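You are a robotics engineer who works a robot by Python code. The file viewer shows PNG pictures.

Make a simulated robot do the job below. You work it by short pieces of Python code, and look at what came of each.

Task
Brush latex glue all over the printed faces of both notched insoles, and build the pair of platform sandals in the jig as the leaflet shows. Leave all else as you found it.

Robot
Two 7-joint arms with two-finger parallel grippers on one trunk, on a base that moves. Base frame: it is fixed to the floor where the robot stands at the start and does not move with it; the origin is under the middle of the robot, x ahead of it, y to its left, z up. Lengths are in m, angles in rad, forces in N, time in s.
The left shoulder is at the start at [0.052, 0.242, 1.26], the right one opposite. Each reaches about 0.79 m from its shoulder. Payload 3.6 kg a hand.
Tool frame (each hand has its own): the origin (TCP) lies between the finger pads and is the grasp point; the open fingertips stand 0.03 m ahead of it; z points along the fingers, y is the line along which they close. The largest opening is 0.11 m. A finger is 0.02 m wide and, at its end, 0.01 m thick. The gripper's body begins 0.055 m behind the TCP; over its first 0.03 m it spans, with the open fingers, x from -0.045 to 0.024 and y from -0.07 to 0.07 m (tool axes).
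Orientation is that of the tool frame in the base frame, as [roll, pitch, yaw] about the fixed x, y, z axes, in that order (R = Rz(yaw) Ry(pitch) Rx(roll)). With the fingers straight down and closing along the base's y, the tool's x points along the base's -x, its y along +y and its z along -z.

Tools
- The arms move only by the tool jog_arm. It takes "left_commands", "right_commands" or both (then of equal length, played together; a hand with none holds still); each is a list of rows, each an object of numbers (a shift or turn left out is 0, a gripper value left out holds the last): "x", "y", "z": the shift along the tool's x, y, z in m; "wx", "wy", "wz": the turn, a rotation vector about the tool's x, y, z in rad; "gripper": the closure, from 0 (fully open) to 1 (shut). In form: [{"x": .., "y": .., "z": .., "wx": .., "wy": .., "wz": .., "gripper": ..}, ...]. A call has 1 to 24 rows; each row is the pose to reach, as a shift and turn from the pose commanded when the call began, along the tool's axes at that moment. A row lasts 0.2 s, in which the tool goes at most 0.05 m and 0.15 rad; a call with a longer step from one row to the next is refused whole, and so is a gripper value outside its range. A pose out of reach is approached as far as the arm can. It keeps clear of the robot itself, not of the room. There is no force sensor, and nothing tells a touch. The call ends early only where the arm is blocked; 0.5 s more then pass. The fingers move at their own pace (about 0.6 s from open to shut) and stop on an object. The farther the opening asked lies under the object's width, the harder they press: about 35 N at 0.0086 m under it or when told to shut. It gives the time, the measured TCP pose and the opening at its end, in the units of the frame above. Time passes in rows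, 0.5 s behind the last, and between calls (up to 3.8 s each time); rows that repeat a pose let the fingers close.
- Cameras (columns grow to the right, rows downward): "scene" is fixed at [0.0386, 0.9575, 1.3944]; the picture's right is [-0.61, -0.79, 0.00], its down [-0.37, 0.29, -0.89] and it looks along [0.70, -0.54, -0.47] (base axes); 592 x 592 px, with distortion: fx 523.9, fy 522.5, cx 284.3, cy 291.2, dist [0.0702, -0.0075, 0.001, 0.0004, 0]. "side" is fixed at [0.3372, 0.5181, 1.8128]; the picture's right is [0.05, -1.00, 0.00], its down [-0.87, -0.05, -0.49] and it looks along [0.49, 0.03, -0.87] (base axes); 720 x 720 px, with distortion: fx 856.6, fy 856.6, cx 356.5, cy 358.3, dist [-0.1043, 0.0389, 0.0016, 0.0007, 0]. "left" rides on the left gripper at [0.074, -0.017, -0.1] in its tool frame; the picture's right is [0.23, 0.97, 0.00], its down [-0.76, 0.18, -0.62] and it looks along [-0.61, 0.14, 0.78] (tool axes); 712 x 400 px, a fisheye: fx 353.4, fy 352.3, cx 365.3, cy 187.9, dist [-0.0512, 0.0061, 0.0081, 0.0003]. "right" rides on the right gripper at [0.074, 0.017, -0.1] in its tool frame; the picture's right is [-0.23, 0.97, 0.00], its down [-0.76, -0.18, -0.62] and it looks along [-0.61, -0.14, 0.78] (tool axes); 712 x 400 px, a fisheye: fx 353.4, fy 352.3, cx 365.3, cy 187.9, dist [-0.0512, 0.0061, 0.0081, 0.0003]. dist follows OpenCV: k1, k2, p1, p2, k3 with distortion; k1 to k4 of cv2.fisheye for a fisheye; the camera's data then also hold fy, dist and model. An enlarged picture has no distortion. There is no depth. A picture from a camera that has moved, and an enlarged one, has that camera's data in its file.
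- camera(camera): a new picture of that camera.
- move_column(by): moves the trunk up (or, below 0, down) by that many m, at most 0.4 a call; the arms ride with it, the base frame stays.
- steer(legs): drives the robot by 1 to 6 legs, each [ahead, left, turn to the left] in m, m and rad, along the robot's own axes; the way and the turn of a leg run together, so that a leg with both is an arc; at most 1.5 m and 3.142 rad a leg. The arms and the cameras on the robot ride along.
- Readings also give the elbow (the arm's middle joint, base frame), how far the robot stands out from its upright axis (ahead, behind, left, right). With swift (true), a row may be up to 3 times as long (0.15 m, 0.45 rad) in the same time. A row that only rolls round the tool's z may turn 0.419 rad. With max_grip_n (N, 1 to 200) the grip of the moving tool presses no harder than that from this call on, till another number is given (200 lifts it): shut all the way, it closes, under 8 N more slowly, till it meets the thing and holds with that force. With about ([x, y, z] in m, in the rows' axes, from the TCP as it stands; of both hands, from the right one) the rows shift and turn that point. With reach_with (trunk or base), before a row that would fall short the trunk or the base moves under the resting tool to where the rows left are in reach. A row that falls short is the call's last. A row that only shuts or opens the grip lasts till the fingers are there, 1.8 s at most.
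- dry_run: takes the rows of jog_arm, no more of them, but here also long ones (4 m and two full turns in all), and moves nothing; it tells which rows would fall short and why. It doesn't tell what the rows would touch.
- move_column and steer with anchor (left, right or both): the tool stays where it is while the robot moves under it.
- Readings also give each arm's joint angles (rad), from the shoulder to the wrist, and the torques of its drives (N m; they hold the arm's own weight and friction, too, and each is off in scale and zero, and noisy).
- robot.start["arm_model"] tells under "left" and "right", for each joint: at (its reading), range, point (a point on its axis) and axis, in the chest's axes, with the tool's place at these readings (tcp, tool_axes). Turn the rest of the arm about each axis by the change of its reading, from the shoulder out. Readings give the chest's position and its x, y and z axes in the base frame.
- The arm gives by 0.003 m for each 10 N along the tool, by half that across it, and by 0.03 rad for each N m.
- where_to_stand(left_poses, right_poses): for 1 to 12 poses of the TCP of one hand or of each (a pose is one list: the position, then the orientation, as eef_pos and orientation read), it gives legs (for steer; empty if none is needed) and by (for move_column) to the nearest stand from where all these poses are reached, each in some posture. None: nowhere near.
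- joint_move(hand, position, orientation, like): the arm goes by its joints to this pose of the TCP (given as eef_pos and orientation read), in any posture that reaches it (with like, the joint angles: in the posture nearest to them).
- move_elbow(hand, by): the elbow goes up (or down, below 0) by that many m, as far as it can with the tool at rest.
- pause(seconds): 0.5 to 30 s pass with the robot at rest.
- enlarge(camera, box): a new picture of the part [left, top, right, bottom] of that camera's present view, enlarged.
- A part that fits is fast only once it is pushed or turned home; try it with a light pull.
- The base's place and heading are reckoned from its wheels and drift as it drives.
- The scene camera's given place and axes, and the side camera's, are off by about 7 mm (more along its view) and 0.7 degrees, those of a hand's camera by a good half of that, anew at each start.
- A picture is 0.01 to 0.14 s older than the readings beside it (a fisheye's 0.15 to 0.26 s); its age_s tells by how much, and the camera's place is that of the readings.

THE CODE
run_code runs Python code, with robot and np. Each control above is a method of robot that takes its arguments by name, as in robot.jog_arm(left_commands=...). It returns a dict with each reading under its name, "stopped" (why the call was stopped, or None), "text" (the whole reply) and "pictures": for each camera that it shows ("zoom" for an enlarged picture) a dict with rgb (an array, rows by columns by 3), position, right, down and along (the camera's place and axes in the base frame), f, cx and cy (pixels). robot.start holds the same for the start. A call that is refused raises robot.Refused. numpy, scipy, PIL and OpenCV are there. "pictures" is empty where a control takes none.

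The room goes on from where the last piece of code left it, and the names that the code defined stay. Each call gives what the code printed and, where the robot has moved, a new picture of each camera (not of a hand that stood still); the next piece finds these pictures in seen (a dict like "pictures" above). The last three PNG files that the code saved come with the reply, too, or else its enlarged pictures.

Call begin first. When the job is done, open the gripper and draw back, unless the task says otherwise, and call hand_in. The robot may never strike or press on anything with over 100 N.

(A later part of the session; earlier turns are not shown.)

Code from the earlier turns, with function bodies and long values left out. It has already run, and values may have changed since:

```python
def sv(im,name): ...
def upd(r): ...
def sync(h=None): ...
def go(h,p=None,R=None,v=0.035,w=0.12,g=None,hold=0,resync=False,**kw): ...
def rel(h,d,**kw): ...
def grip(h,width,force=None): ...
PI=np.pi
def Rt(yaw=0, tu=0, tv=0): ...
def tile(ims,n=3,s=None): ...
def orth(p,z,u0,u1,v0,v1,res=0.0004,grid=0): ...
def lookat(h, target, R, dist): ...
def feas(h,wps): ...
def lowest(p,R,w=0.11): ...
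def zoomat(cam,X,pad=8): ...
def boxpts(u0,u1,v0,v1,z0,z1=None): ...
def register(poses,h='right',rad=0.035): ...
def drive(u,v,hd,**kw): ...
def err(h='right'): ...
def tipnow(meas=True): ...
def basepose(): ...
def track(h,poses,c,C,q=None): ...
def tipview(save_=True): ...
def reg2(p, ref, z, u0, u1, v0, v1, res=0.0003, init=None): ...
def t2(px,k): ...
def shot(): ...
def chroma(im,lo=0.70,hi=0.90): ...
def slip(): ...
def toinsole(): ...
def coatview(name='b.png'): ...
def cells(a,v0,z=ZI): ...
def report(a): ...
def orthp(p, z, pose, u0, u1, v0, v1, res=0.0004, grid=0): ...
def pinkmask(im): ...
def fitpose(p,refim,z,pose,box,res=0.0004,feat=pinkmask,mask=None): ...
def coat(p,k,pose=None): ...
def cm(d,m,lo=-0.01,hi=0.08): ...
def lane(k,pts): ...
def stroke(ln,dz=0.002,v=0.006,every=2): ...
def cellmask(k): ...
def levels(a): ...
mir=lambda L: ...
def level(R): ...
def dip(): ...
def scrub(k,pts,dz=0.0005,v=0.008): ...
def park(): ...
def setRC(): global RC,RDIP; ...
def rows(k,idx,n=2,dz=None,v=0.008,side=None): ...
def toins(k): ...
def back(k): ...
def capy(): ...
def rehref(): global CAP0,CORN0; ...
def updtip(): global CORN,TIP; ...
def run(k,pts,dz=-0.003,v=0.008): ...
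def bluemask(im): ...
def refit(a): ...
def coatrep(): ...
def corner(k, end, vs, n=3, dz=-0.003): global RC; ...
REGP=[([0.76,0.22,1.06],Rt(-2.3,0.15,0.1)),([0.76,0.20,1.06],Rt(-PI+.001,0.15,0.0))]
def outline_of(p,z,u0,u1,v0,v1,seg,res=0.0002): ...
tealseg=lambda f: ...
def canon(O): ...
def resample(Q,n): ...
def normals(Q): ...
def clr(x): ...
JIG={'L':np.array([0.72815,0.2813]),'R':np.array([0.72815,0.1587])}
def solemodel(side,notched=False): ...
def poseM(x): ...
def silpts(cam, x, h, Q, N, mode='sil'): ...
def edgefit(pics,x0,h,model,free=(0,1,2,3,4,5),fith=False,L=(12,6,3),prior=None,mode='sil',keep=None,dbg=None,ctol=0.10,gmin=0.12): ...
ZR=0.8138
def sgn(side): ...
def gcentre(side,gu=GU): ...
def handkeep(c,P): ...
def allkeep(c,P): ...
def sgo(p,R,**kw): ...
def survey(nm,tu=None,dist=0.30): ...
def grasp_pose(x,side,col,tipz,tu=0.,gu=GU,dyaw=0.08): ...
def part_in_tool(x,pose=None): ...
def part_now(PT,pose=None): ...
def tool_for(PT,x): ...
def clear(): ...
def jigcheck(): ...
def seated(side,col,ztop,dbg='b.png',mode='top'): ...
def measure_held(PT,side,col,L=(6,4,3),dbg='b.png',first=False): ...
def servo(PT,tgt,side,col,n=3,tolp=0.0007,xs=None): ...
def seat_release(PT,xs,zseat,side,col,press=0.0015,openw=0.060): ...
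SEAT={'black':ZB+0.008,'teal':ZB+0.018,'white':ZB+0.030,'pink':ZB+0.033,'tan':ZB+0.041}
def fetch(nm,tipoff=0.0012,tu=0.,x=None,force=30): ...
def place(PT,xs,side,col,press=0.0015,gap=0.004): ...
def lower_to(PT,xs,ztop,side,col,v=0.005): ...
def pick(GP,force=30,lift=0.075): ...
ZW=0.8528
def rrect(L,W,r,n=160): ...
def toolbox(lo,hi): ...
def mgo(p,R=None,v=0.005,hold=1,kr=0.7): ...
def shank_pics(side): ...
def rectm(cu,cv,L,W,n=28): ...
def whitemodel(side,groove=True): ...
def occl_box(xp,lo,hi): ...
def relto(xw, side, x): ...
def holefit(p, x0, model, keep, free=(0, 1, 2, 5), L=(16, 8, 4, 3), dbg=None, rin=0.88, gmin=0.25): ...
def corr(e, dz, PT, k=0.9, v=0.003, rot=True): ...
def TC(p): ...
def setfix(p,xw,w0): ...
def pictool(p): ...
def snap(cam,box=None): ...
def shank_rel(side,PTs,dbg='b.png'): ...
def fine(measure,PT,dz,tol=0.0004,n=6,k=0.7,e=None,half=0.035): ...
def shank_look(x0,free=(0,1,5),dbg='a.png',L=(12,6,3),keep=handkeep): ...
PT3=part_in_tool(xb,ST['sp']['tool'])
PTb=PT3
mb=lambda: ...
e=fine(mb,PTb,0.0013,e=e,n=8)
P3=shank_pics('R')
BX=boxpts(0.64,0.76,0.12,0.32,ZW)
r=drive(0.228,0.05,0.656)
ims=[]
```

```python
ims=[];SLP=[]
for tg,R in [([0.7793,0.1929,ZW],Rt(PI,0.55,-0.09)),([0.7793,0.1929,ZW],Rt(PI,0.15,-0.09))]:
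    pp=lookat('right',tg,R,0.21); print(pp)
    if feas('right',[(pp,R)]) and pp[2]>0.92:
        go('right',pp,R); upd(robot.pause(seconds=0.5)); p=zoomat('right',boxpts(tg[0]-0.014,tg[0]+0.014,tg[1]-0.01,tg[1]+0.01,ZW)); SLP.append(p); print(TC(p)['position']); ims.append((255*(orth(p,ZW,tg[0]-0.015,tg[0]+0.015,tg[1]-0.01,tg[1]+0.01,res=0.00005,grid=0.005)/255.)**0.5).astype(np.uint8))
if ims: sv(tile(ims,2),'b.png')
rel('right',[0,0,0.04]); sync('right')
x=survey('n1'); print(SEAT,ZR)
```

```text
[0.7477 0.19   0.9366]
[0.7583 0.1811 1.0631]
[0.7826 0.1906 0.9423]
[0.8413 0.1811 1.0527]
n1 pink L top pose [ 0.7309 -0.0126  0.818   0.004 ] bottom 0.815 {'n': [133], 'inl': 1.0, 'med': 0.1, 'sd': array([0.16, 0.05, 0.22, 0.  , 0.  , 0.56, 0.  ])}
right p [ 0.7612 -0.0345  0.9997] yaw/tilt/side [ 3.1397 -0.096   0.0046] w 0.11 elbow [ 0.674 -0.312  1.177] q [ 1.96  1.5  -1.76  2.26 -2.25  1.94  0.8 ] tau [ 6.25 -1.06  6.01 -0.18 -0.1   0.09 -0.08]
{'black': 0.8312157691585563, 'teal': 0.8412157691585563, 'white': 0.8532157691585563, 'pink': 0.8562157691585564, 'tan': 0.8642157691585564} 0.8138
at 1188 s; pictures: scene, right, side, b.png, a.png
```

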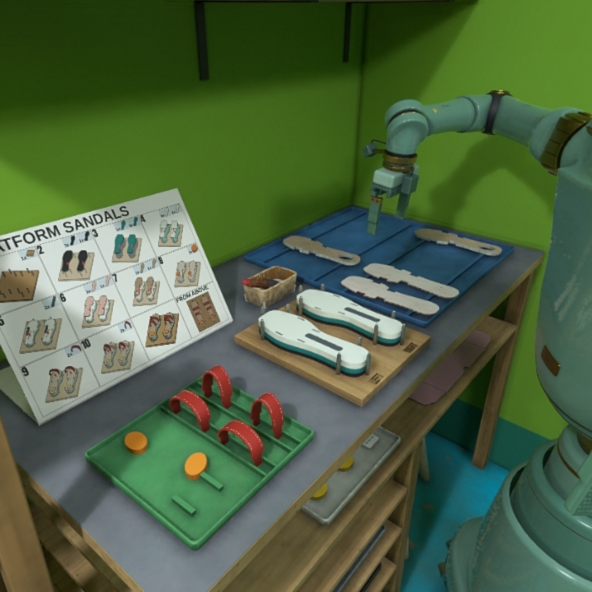

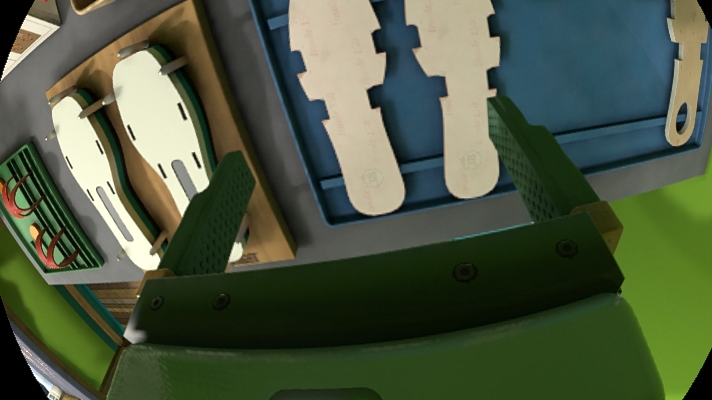

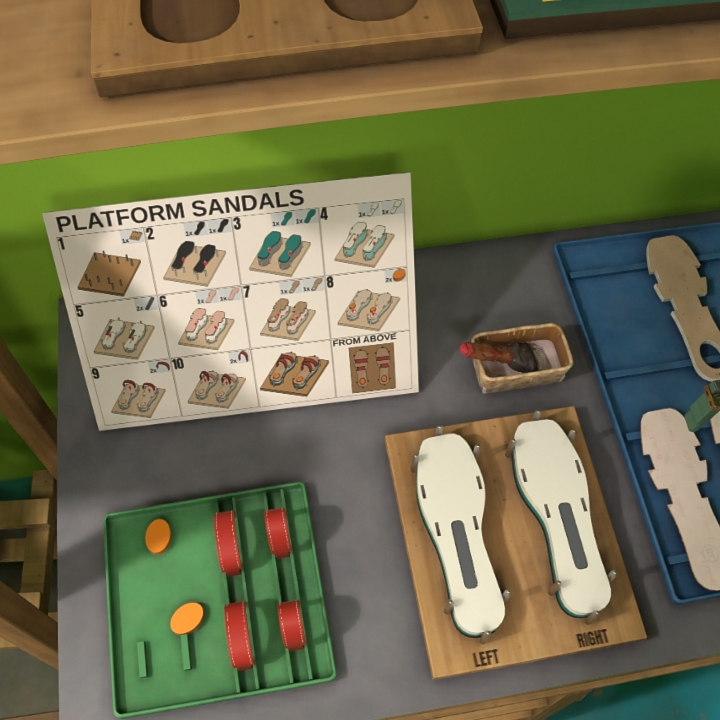

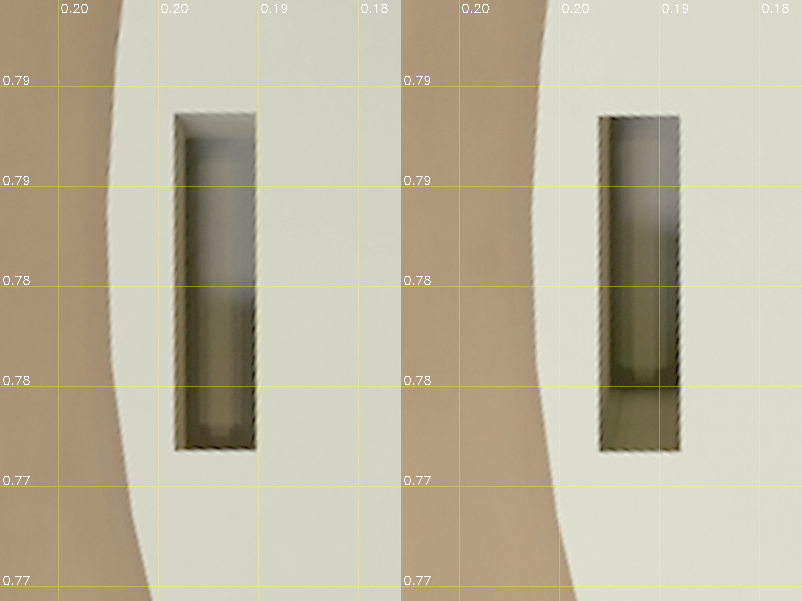

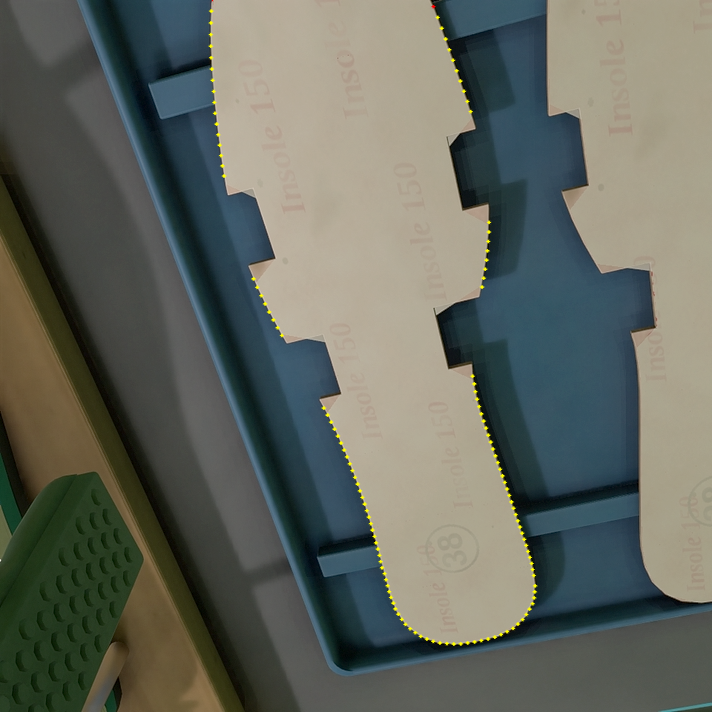

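```python
sync('right'); PT,xs=fetch('n1',tipoff=-0.0015,x=x,force=22)
```

```text
at grasp [ 0.3 -0.3 -2.  -0.1 -6.  -2.4]
width 0.0501
held: seen [ 0.7301  0.2797  0.8787 -0.0061  0.0021 -0.0017] vs pred [ 0.4 -1.6 -1.3 -3.1  1.4  1.3] [121, 68] 0.96 0.33
fingertips above sole bottom -2.6
  error [ 1.9 -1.6  4.5 -6.1  2.1 -1.7]
held: seen [ 0.7275  0.2812  0.874  -0.0038  0.0013 -0.0011] vs pred [ 1.6  0.2  0.1  2.3 -0.9  0.6] [121, 69] 0.95 0.28
  error [-0.6 -0.1 -0.2 -3.8  1.3 -1.1]
at 1204 s; pictures: scene, right, side, c.png, b.png
```

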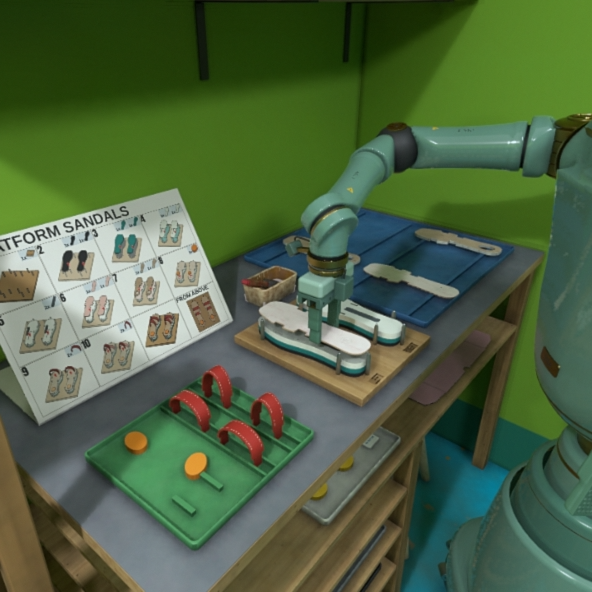

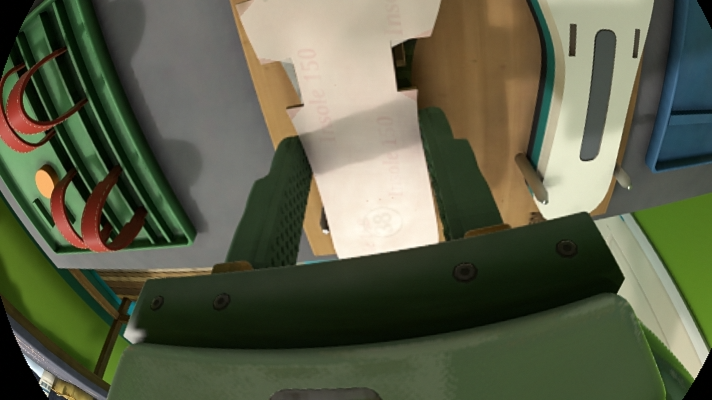

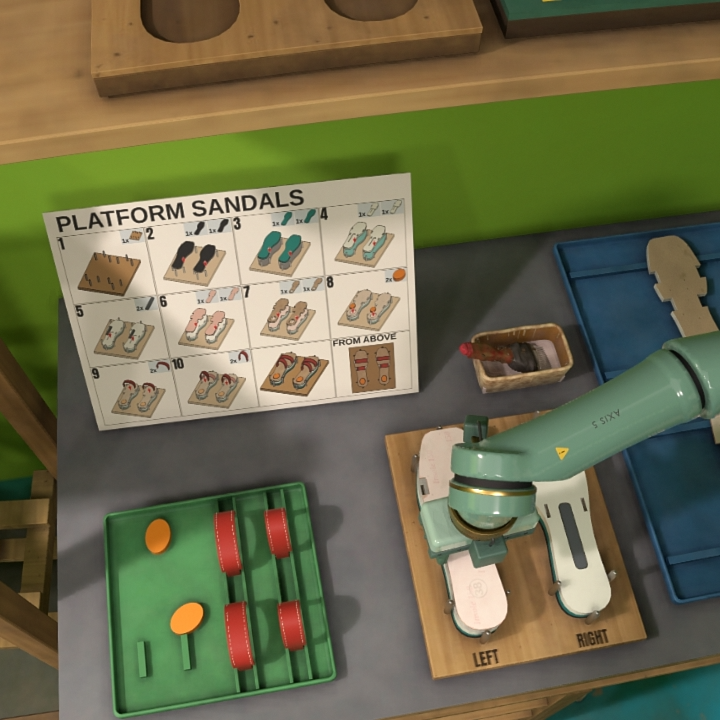

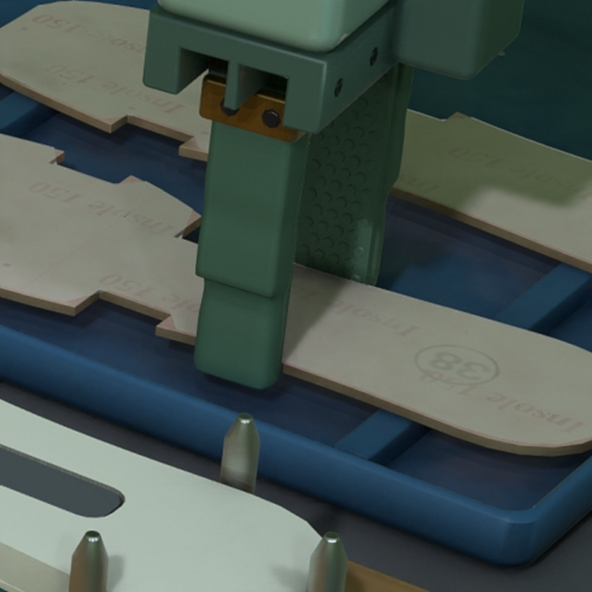

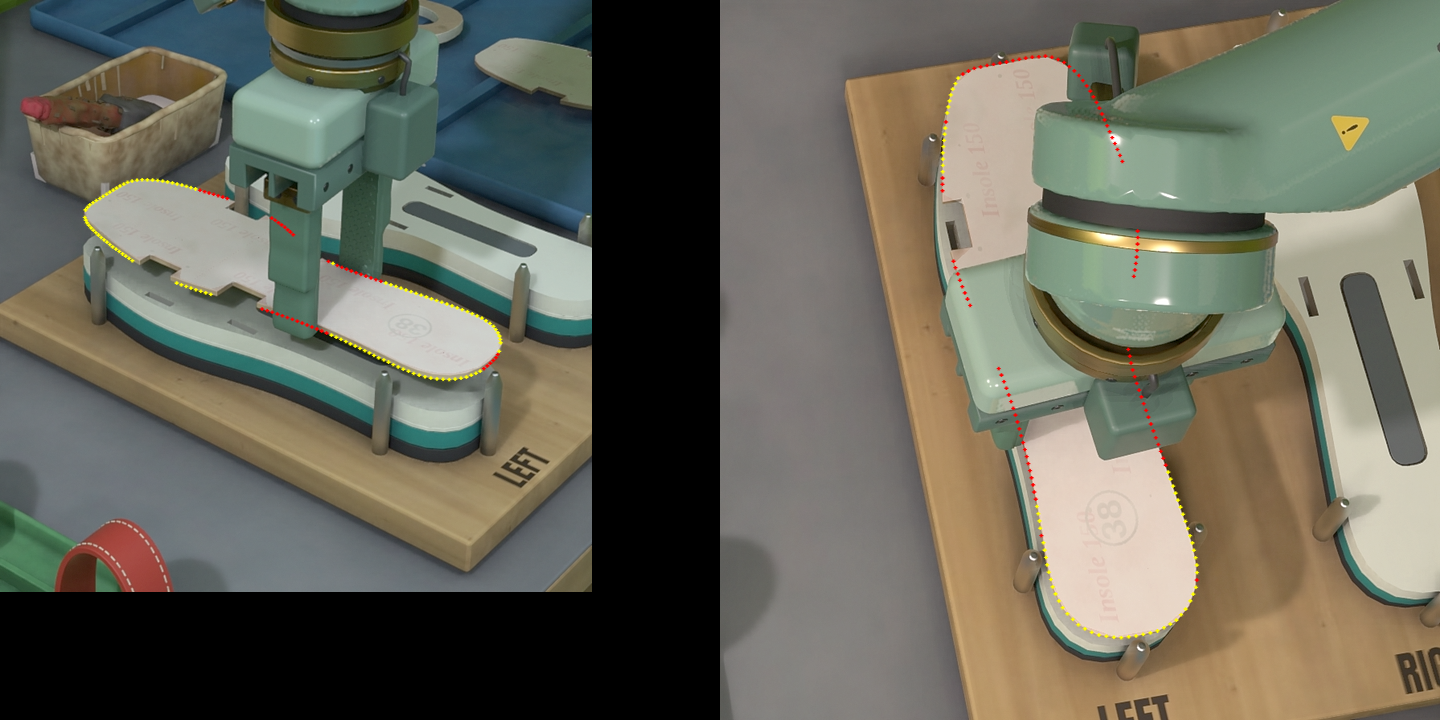

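```python
def place2(PT,xs,side,col,gaps=(0.010,0.003),last=None,tolp=0.0006):
    for gp in gaps:
        rel('right',[0,0,SEAT[col]+gp-xs[2]],v=0.002,hold=1); upd(robot.pause(seconds=0.5)); xs=measure_held(PT,side,col); PT=part_in_tool(xs)
        PT,xs=servo(PT,np.r_[JIG[side],SEAT[col]+gp,0,0,0],side,col,xs=xs,n=3,tolp=tolp if gp==gaps[-1] else 0.0009)
    if last is not None: rel('right',[0,0,SEAT[col]+last-xs[2]],v=0.001,hold=1); print('down',err())
    grip('right',0.060); upd(robot.pause(seconds=0.5)); rel('right',[0,0,0.02],v=0.006); rel('right',[0,0,0.05],v=0.025); clear(); sync('right')
    return seated(side,col,SEAT[col])
res=place2(PT,xs,'L','pink',last=0.002)
```

```text
held: seen [ 0.7277  0.2801  0.8659 -0.0026  0.0084 -0.0023] vs pred [-0.8  0.2 -0.3  1.5  4.2  0.8] [120, 68] 0.9 0.31
  error [-0.4 -1.2 -0.3 -2.6  8.4 -2.3]
held: seen [0.7279 0.2811 0.8658 0.0017 0.0051 0.007 ] vs pred [-1.  -0.4  0.5  2.7  3.6  2.3] [122, 70] 0.91 0.27
  error [-0.2 -0.2 -0.4  1.7  5.1  7. ]
held: seen [0.7284 0.2812 0.8587 0.0034 0.0066 0.0033] vs pred [ 0.7  0.3  0.1 -1.7  4.2 -1.8] [119, 73] 0.86 0.35
  error [ 0.3 -0.1 -0.5  3.4  6.6  3.3]
down [ 0.8 -1.2 -3.6 -1.8  1.5 -3.1]
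seated L pink error mm/mrad [ 0.   0.1 -0.6 -5.8 -0.7  3.3] {'n': [160, 161], 'inl': 0.96, 'med': 0.13, 'sd': array([0.08, 0.05, 0.08, 2.05, 0.87, 0.71, 0.  ])}
at 1214 s; pictures: scene, right, side, b.png
```

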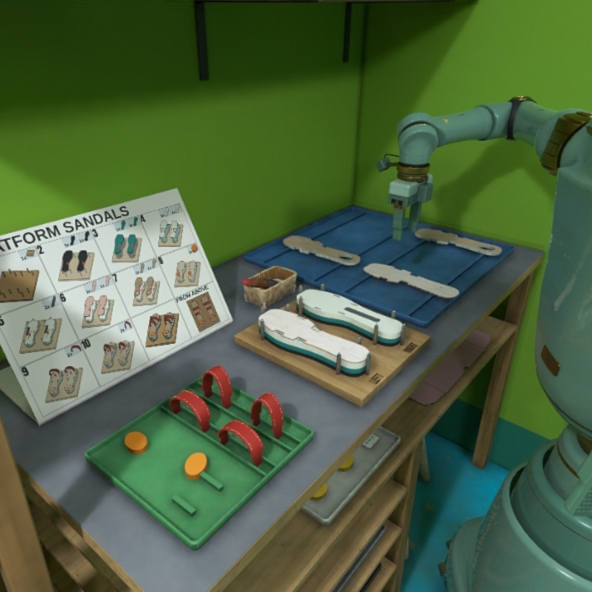

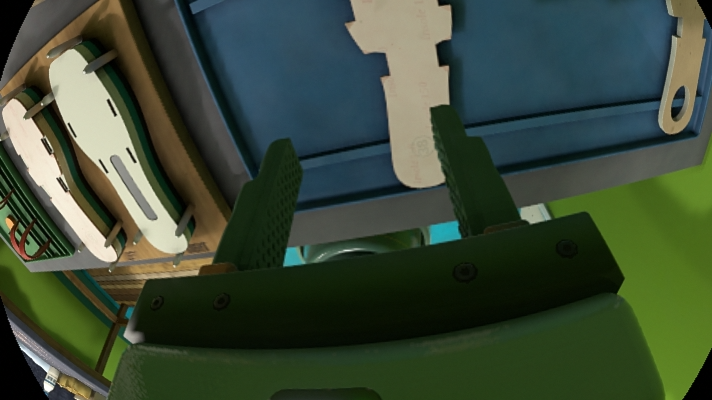

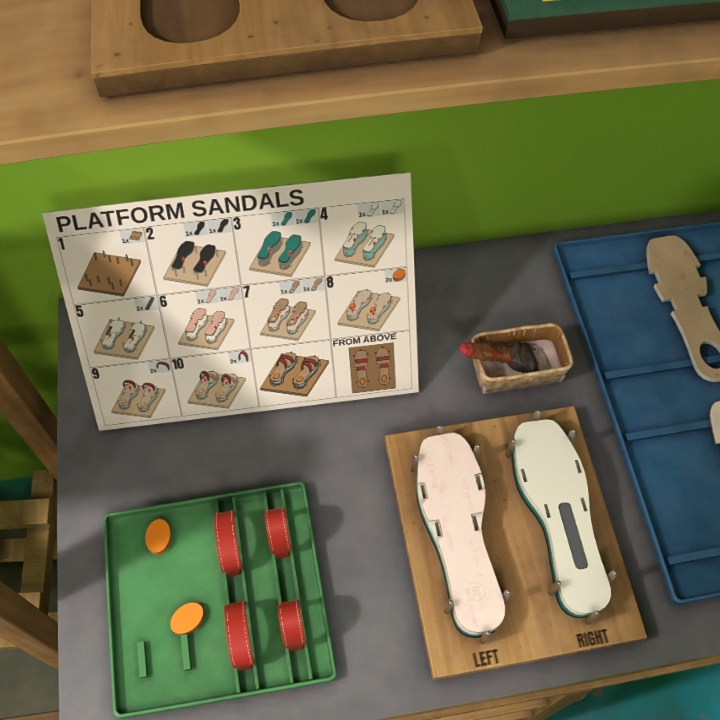

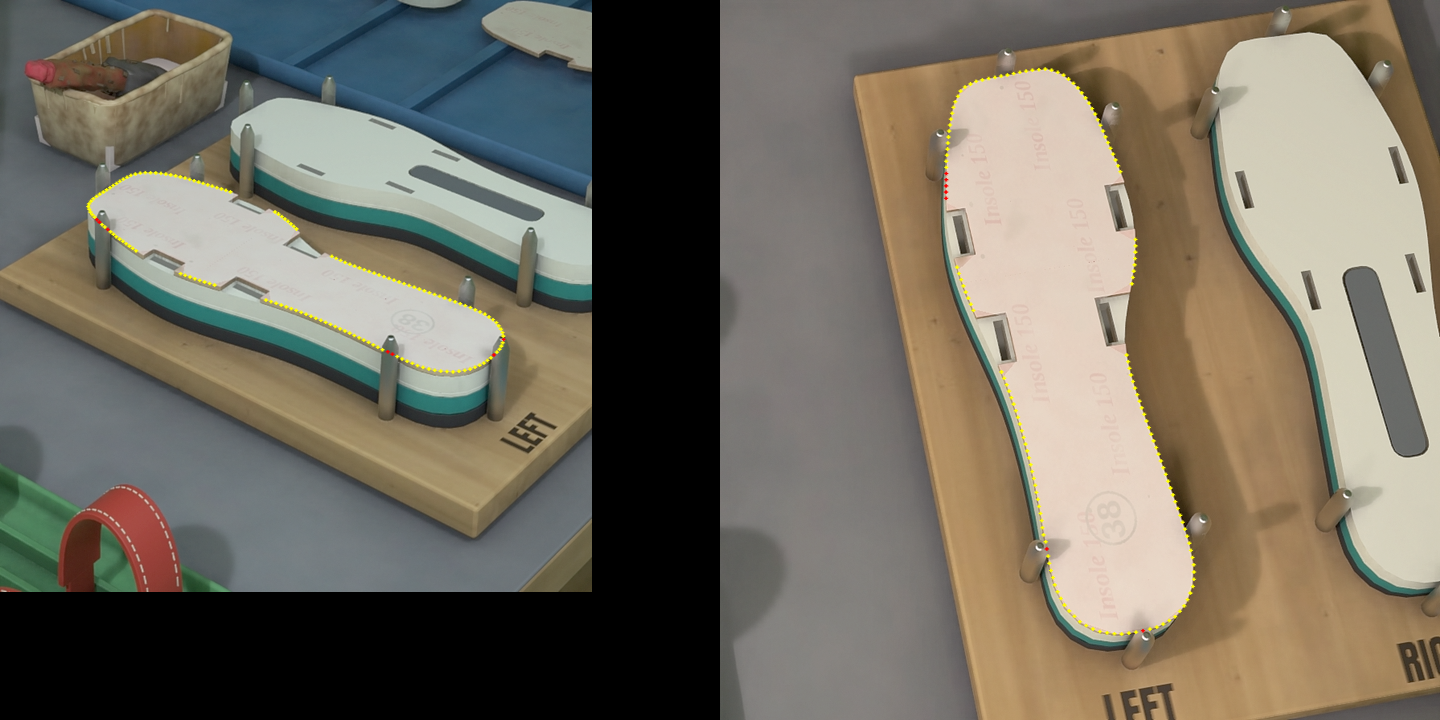

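```python
sync('right'); PT,xs=fetch('n2',tipoff=-0.0012,force=22)
```

```text
n2 pink R top pose [ 0.7298 -0.1128  0.8168 -0.0073] bottom 0.8138 {'n': [132], 'inl': 0.99, 'med': 0.2, 'sd': array([0.18, 0.05, 0.24, 0.  , 0.  , 0.6 , 0.  ])}
right p [ 0.7597 -0.1307  0.9931] yaw/tilt/side [-3.1395 -0.1     0.0046] w 0.1099 elbow [ 0.59  -0.376  1.158] q [ 1.91  1.83 -1.68  2.3  -2.3   1.96  0.48] tau [ 2.88 -1.93  5.74  0.58 -0.13  0.13  0.01]
at grasp [ 0.8 -0.7 -3.  -1.2  4.1 -2.1]
width 0.0498
held: seen [ 0.7293  0.1592  0.8787 -0.008  -0.0013 -0.0058] vs pred [ 0.3  0.1 -1.5 -4.2 -3.6 -7.4] [132, 95] 0.87 0.26
fingertips above sole bottom -2.6
  error [ 1.1  0.5  4.5 -8.  -1.3 -5.8]
held: seen [ 0.7276  0.1585  0.8749 -0.0077 -0.0007 -0.0074] vs pred [ 0.2 -0.4  1.1  0.3  0.6 -1.6] [132, 94] 0.88 0.23
  error [-0.6 -0.2  0.7 -7.7 -0.7 -7.4]
held: seen [ 0.7267  0.1593  0.874   0.0046 -0.0013  0.0011] vs pred [-0.7  0.8 -0.2  0.1  0.3 -1.4] [132, 96] 0.88 0.23
  error [-1.4  0.6 -0.2  4.6 -1.3  1.1]
held: seen [ 0.7286  0.1581  0.8739  0.0045 -0.0013  0.0012] vs pred [-0.1 -0.9 -1.  -0.1 -0.   0. ] [132, 96] 0.87 0.24
  error [ 0.5 -0.6 -0.3  4.5 -1.3  1.2]
at 1232 s; pictures: scene, right, side, a.png, c.png, b.png
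```

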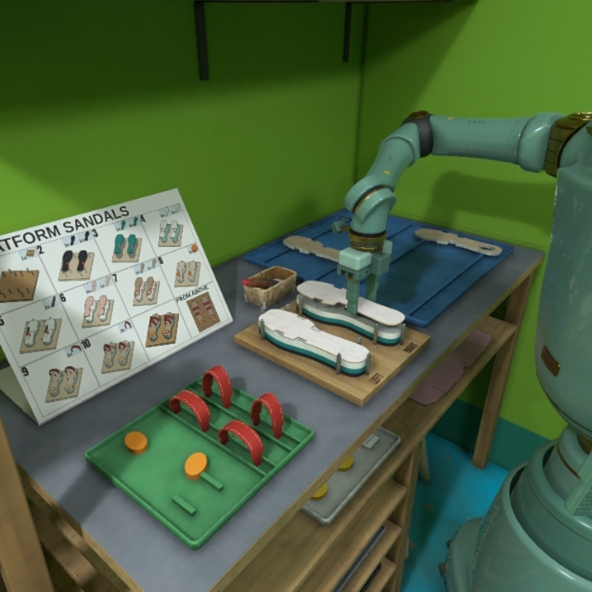

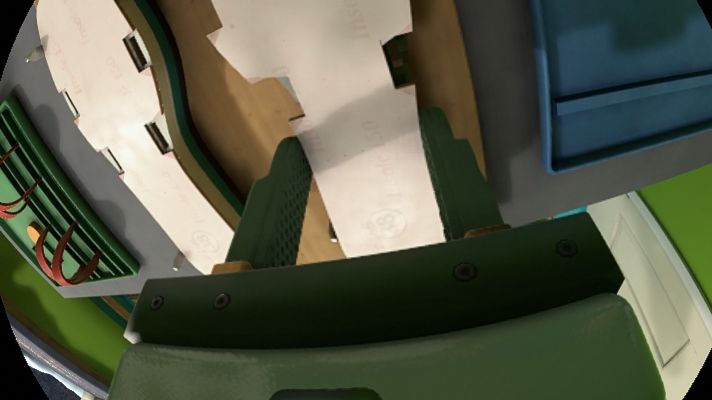

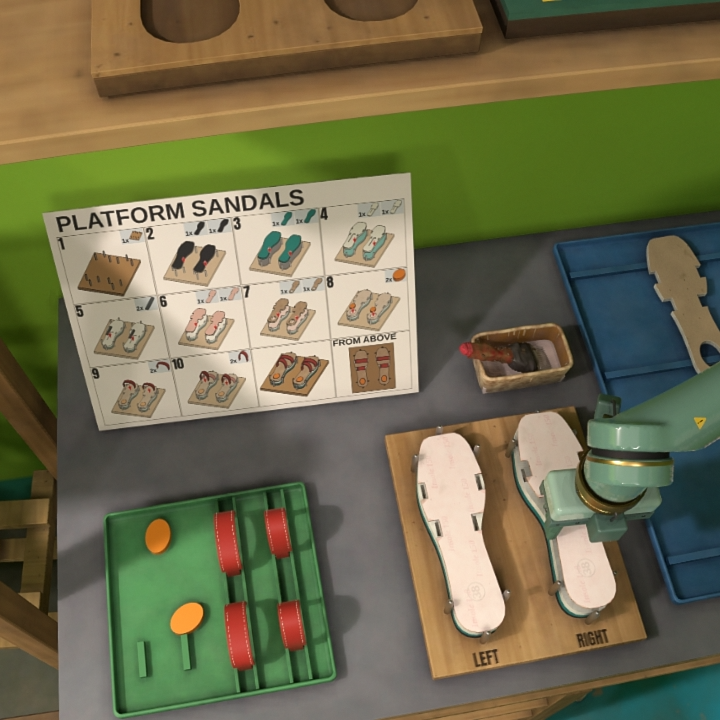

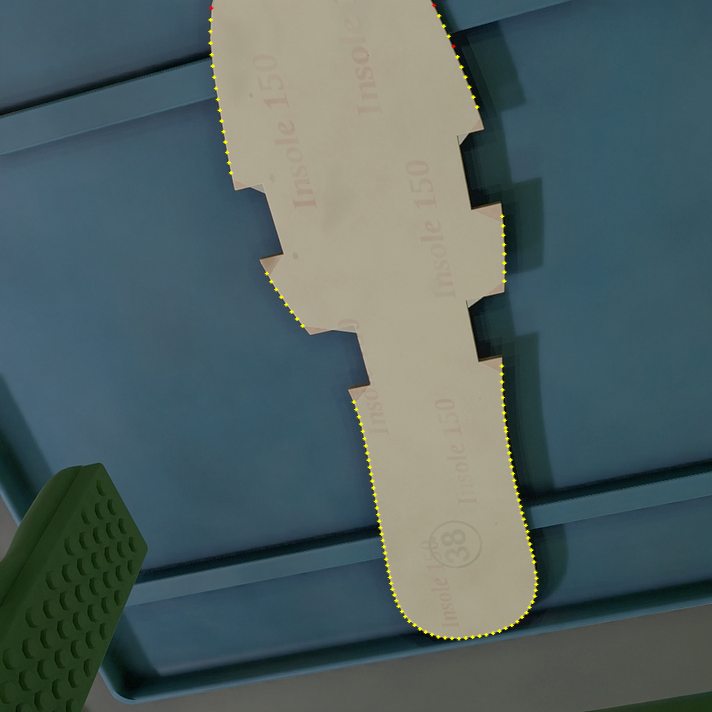

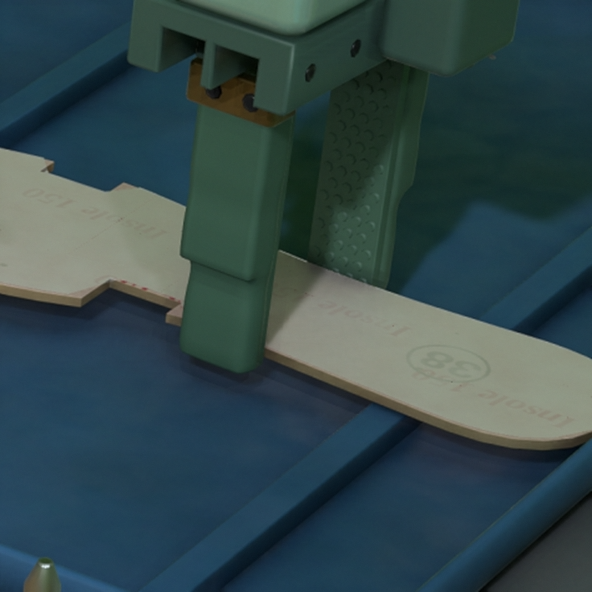

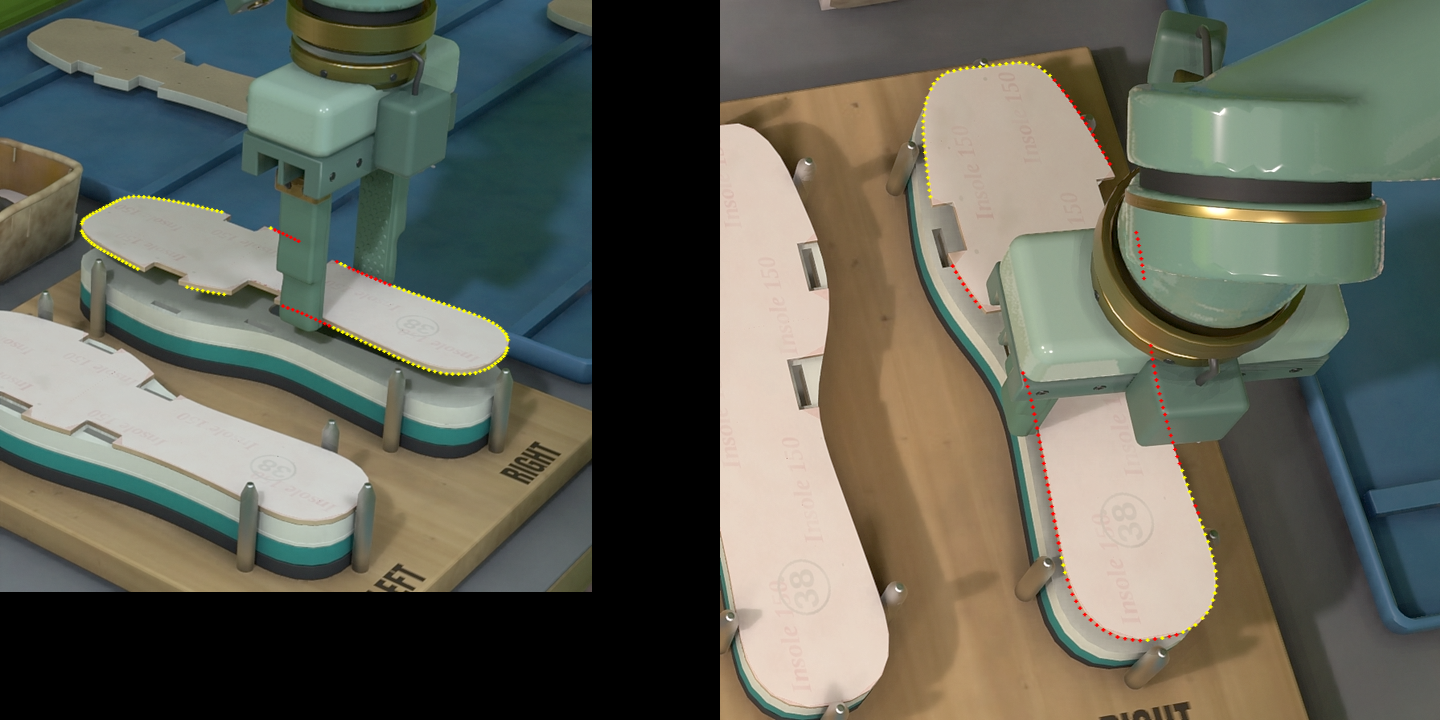

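```python
res=place2(PT,xs,'R','pink',last=0.002)
```

```text
held: seen [ 0.7279  0.1588  0.8663  0.0056 -0.0015  0.0029] vs pred [-1.1  0.2  0.7  1.1 -0.3  1.7] [133, 97] 0.83 0.26
  error [-0.2  0.1  0.1  5.6 -1.5  2.9]
held: seen [ 0.7284  0.1576  0.8593  0.0079 -0.0014  0.002 ] vs pred [ 1.1 -0.9 -0.6  2.3  0.2  1.1] [129, 95] 0.82 0.29
  error [ 0.3 -1.1  0.   7.9 -1.4  2. ]
held: seen [ 0.7284  0.1581  0.8594 -0.0068 -0.0011  0.0011] vs pred [ 0.4  0.4  0.8  0.5 -0.8 -2. ] [129, 94] 0.81 0.26
  error [ 0.2 -0.6  0.2 -6.8 -1.1  1.1]
held: seen [ 0.7284  0.1581  0.8593 -0.0064 -0.0005  0.0011] vs pred [ 0.  -0.   0.1 -1.8 -1.3 -0. ] [129, 94] 0.82 0.29
  error [ 0.2 -0.6  0.1 -6.4 -0.5  1.1]
held: seen [ 0.7284  0.1581  0.8593 -0.006   0.0011  0.0009] vs pred [ 0.   0.1  0.1 -0.  -3.3  2.8] [129, 94] 0.8 0.27
  error [ 0.2 -0.6  0.1 -6.   1.1  0.9]
down [-0.  -1.1 -1.6 -8.   2.8  1.4]
seated R pink error mm/mrad [-0.1 -0.4 -0.6 -8.1 -0.4  2.3] {'n': [159, 161], 'inl': 0.96, 'med': 0.13, 'sd': array([0.08, 0.06, 0.08, 1.9 , 0.87, 0.74, 0.  ])}
at 1244 s; pictures: scene, right, side, b.png
```

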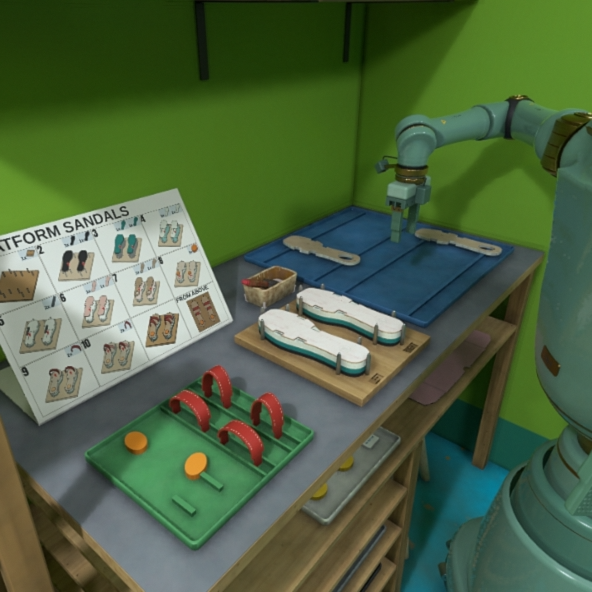

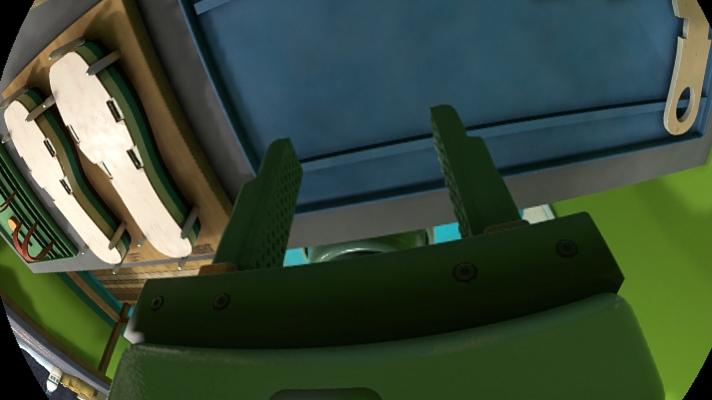

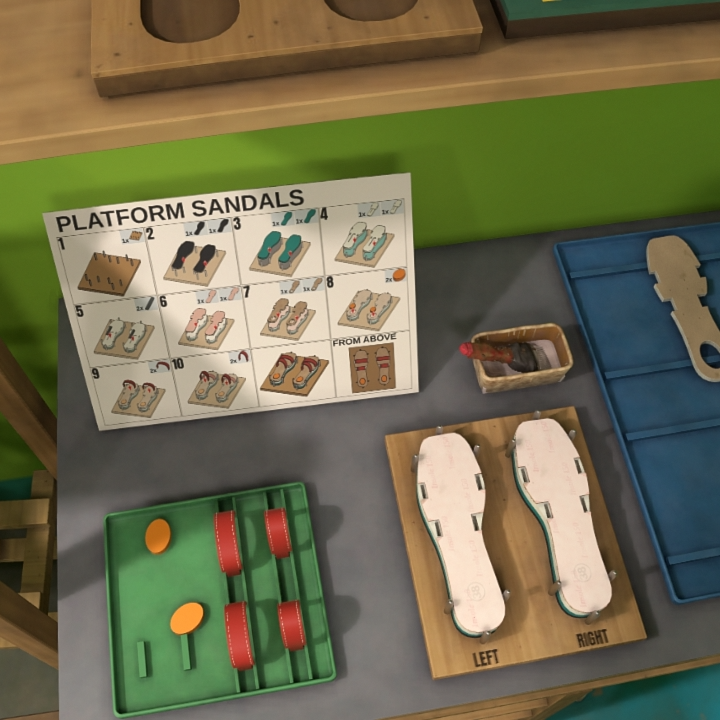

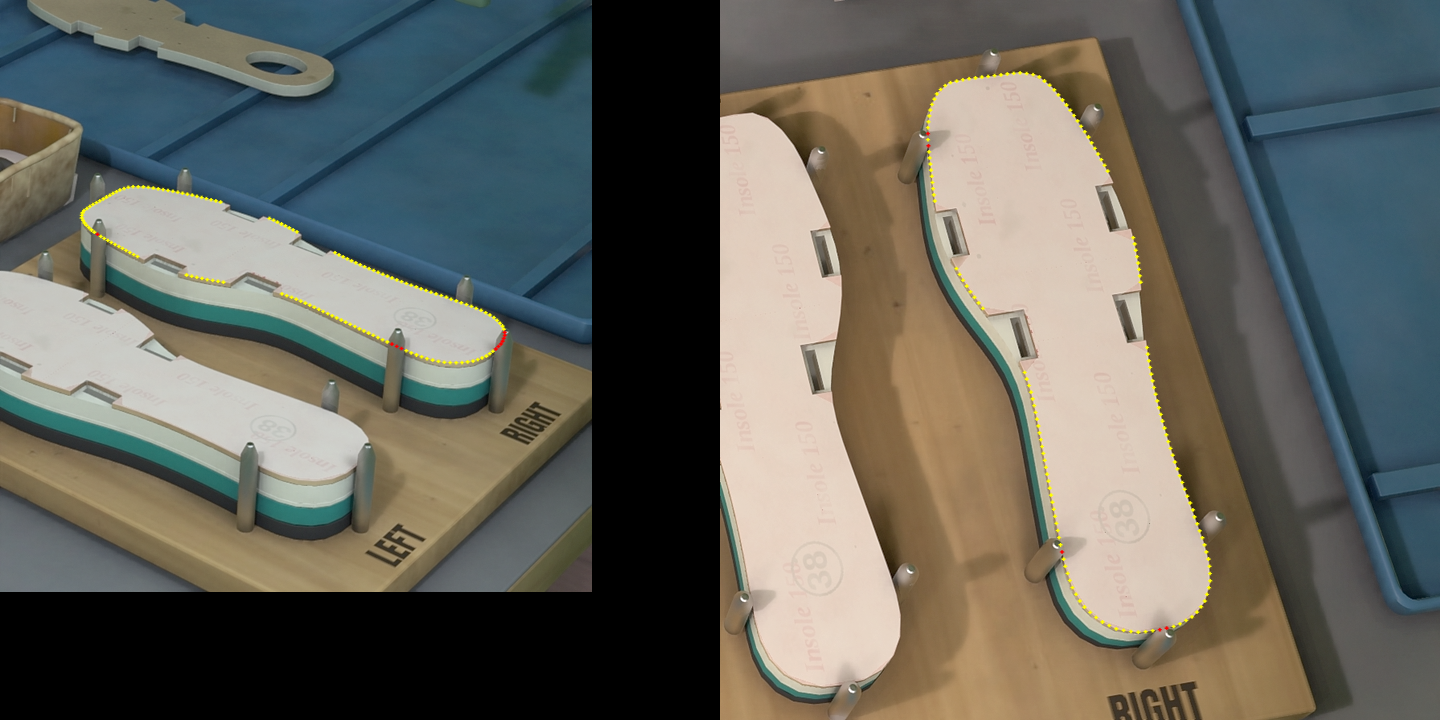

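```python
sync('right'); PT,xs=fetch('f2',tipoff=0.0022)
```

```text
f2 tan L top pose [ 0.9966 -0.1161  0.8214 -0.0016] bottom 0.8134 {'n': [134], 'inl': 1.0, 'med': 0.24, 'sd': array([0.14, 0.06, 0.25, 0.  , 0.  , 0.61, 0.  ])}
right p [ 0.9828 -0.1396  0.9983] yaw/tilt/side [ 3.1401 -0.352  -0.0024] w 0.1093 elbow [ 0.681 -0.307  1.176] q [ 1.82  1.46 -1.65  1.52 -2.26  1.56  0.28] tau [ 8.17 -1.04  6.93  0.22 -0.27 -0.08 -0.04]
at grasp [-1.5 -0.6  1.7 -0.7  0.9  2.2]
width 0.0499
held: seen [0.7299 0.2746 0.889  0.0103 0.0042 0.0234] vs pred [ 3.2 -2.8 -0.9  9.2  3.1 15. ] [123, 76] 0.92 0.26
fingertips above sole bottom 5.4
  error [ 1.8 -6.7  9.8 10.3  4.2 23.4]
held: seen [0.7279 0.2809 0.8818 0.0012 0.0001 0.0084] vs pred [-1.  -0.6  0.6 -0.  -1.6  5. ] [122, 68] 0.98 0.21
  error [-0.3 -0.4  2.6  1.2  0.1  8.4]
held: seen [ 0.727   0.2811  0.8785  0.0003  0.0005 -0.0002] vs pred [ 1.   0.8  0.6 -0.1  2.5 -0.6] [121, 68] 0.98 0.19
  error [-1.2 -0.2 -0.7  0.3  0.5 -0.2]
held: seen [ 0.7281  0.281   0.8794  0.0007  0.0004 -0.0002] vs pred [-1.   0.3  0.2  0.4 -0.1 -0. ] [120, 71] 0.95 0.17
  error [-0.  -0.3  0.2  0.7  0.4 -0.2]
at 1265 s; pictures: scene, right, side, a.png, c.png, b.png
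```

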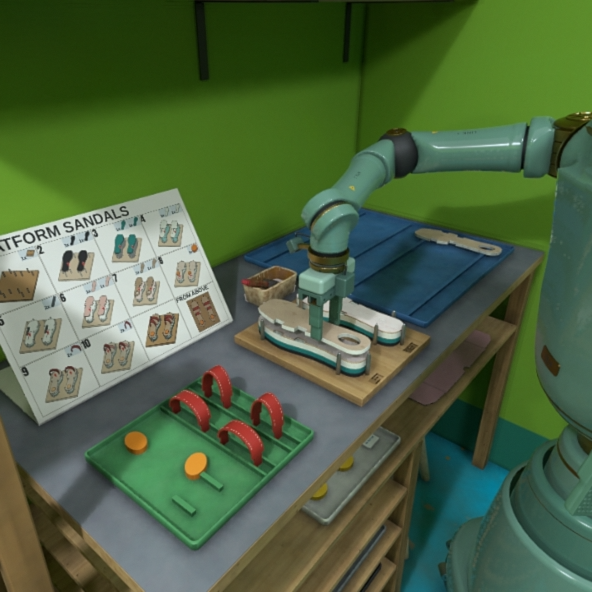

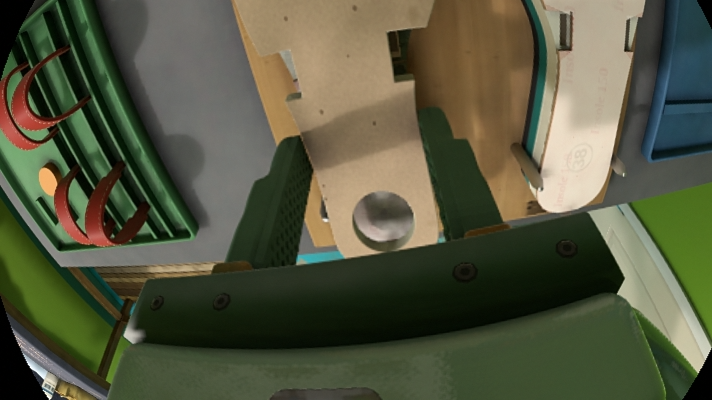

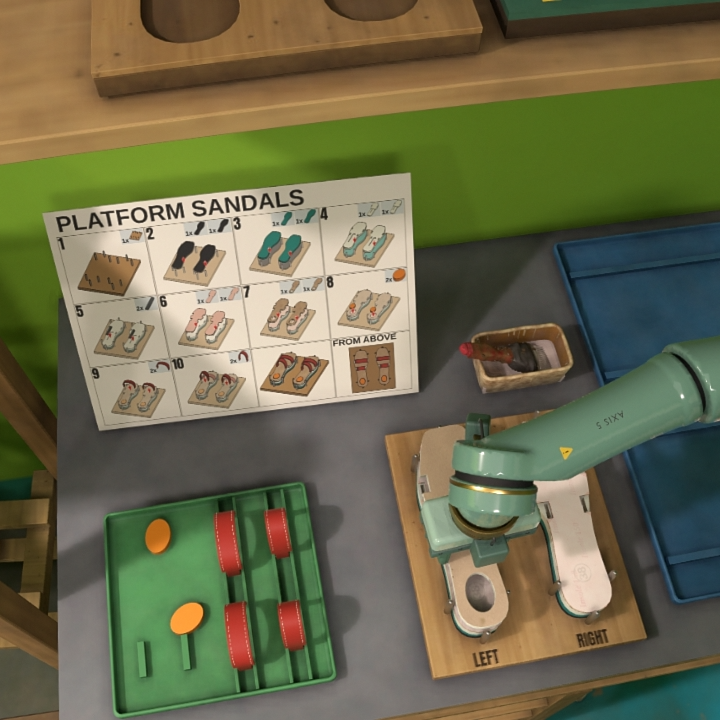

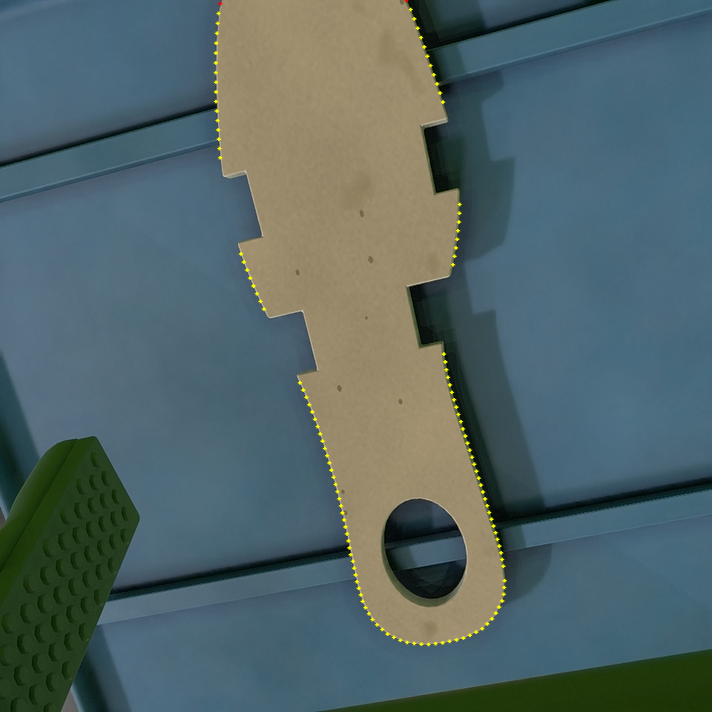

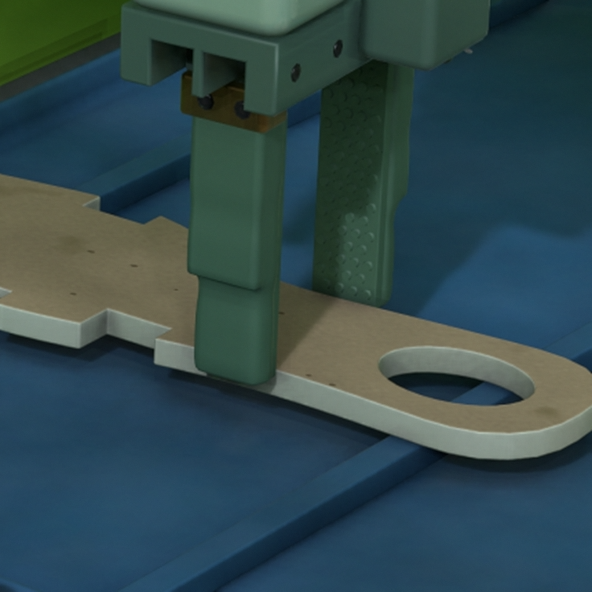

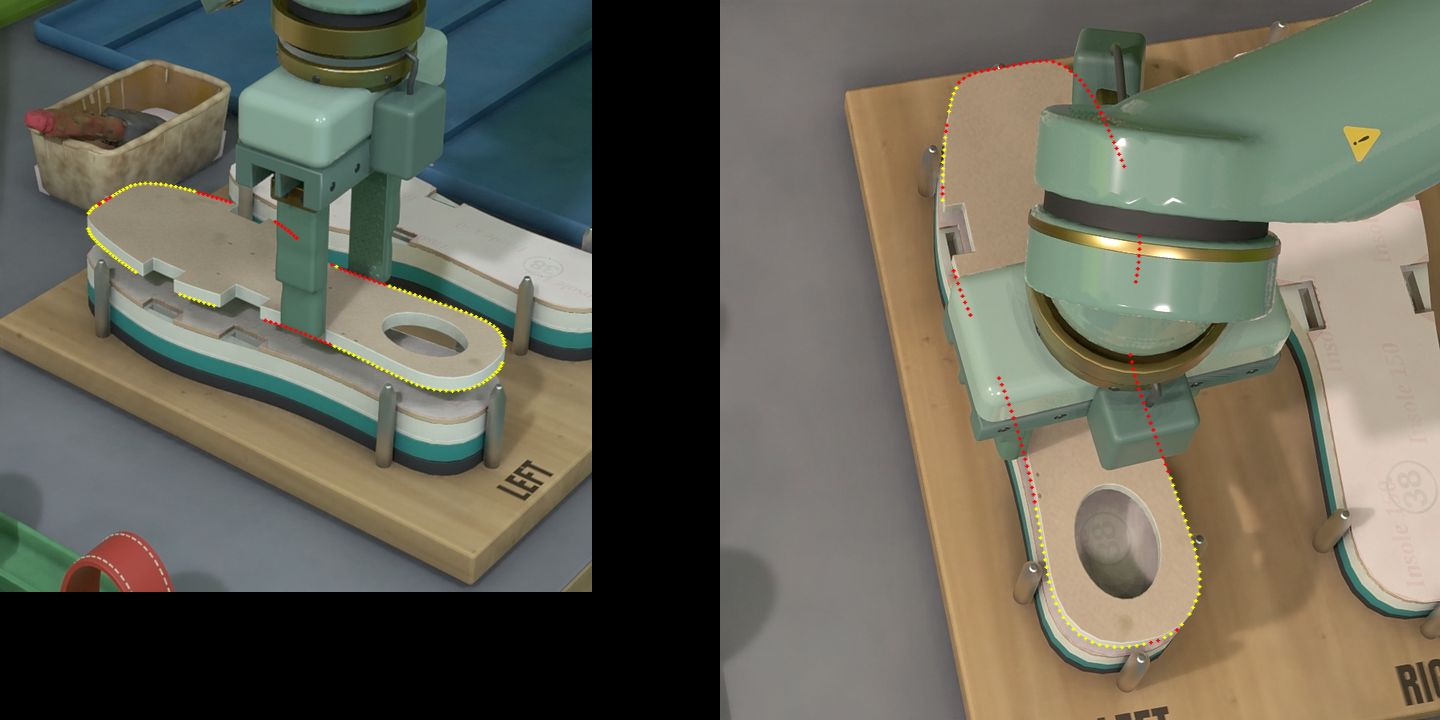

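```python
res=place2(PT,xs,'L','tan',gaps=(0.008,0.0025),last=0.0)
```

```text
held: seen [ 0.728   0.2816  0.8717  0.0035 -0.0003 -0.0004] vs pred [ 1.3 -0.7 -0.7  2.8 -0.7 -0.2] [120, 66] 0.92 0.19
  error [-0.1  0.3 -0.6  3.5 -0.3 -0.4]
held: seen [ 0.7284  0.2809  0.8665  0.0051  0.0008 -0.0004] vs pred [-0.7  0.4  1.1  1.6  1.1 -0. ] [119, 68] 0.89 0.2
  error [ 0.3 -0.4 -0.2  5.1  0.8 -0.4]
down [-2.  -2.   2.2 -4.1 -0.2  5.6]
seated L tan error mm/mrad [ 0.7 -0.2 -0.7  9.9 -0.6  2.5] {'n': [161, 161], 'inl': 0.91, 'med': 0.3, 'sd': array([0.1 , 0.07, 0.09, 2.17, 1.1 , 0.94, 0.  ])}
at 1275 s; pictures: scene, right, side, b.png
```

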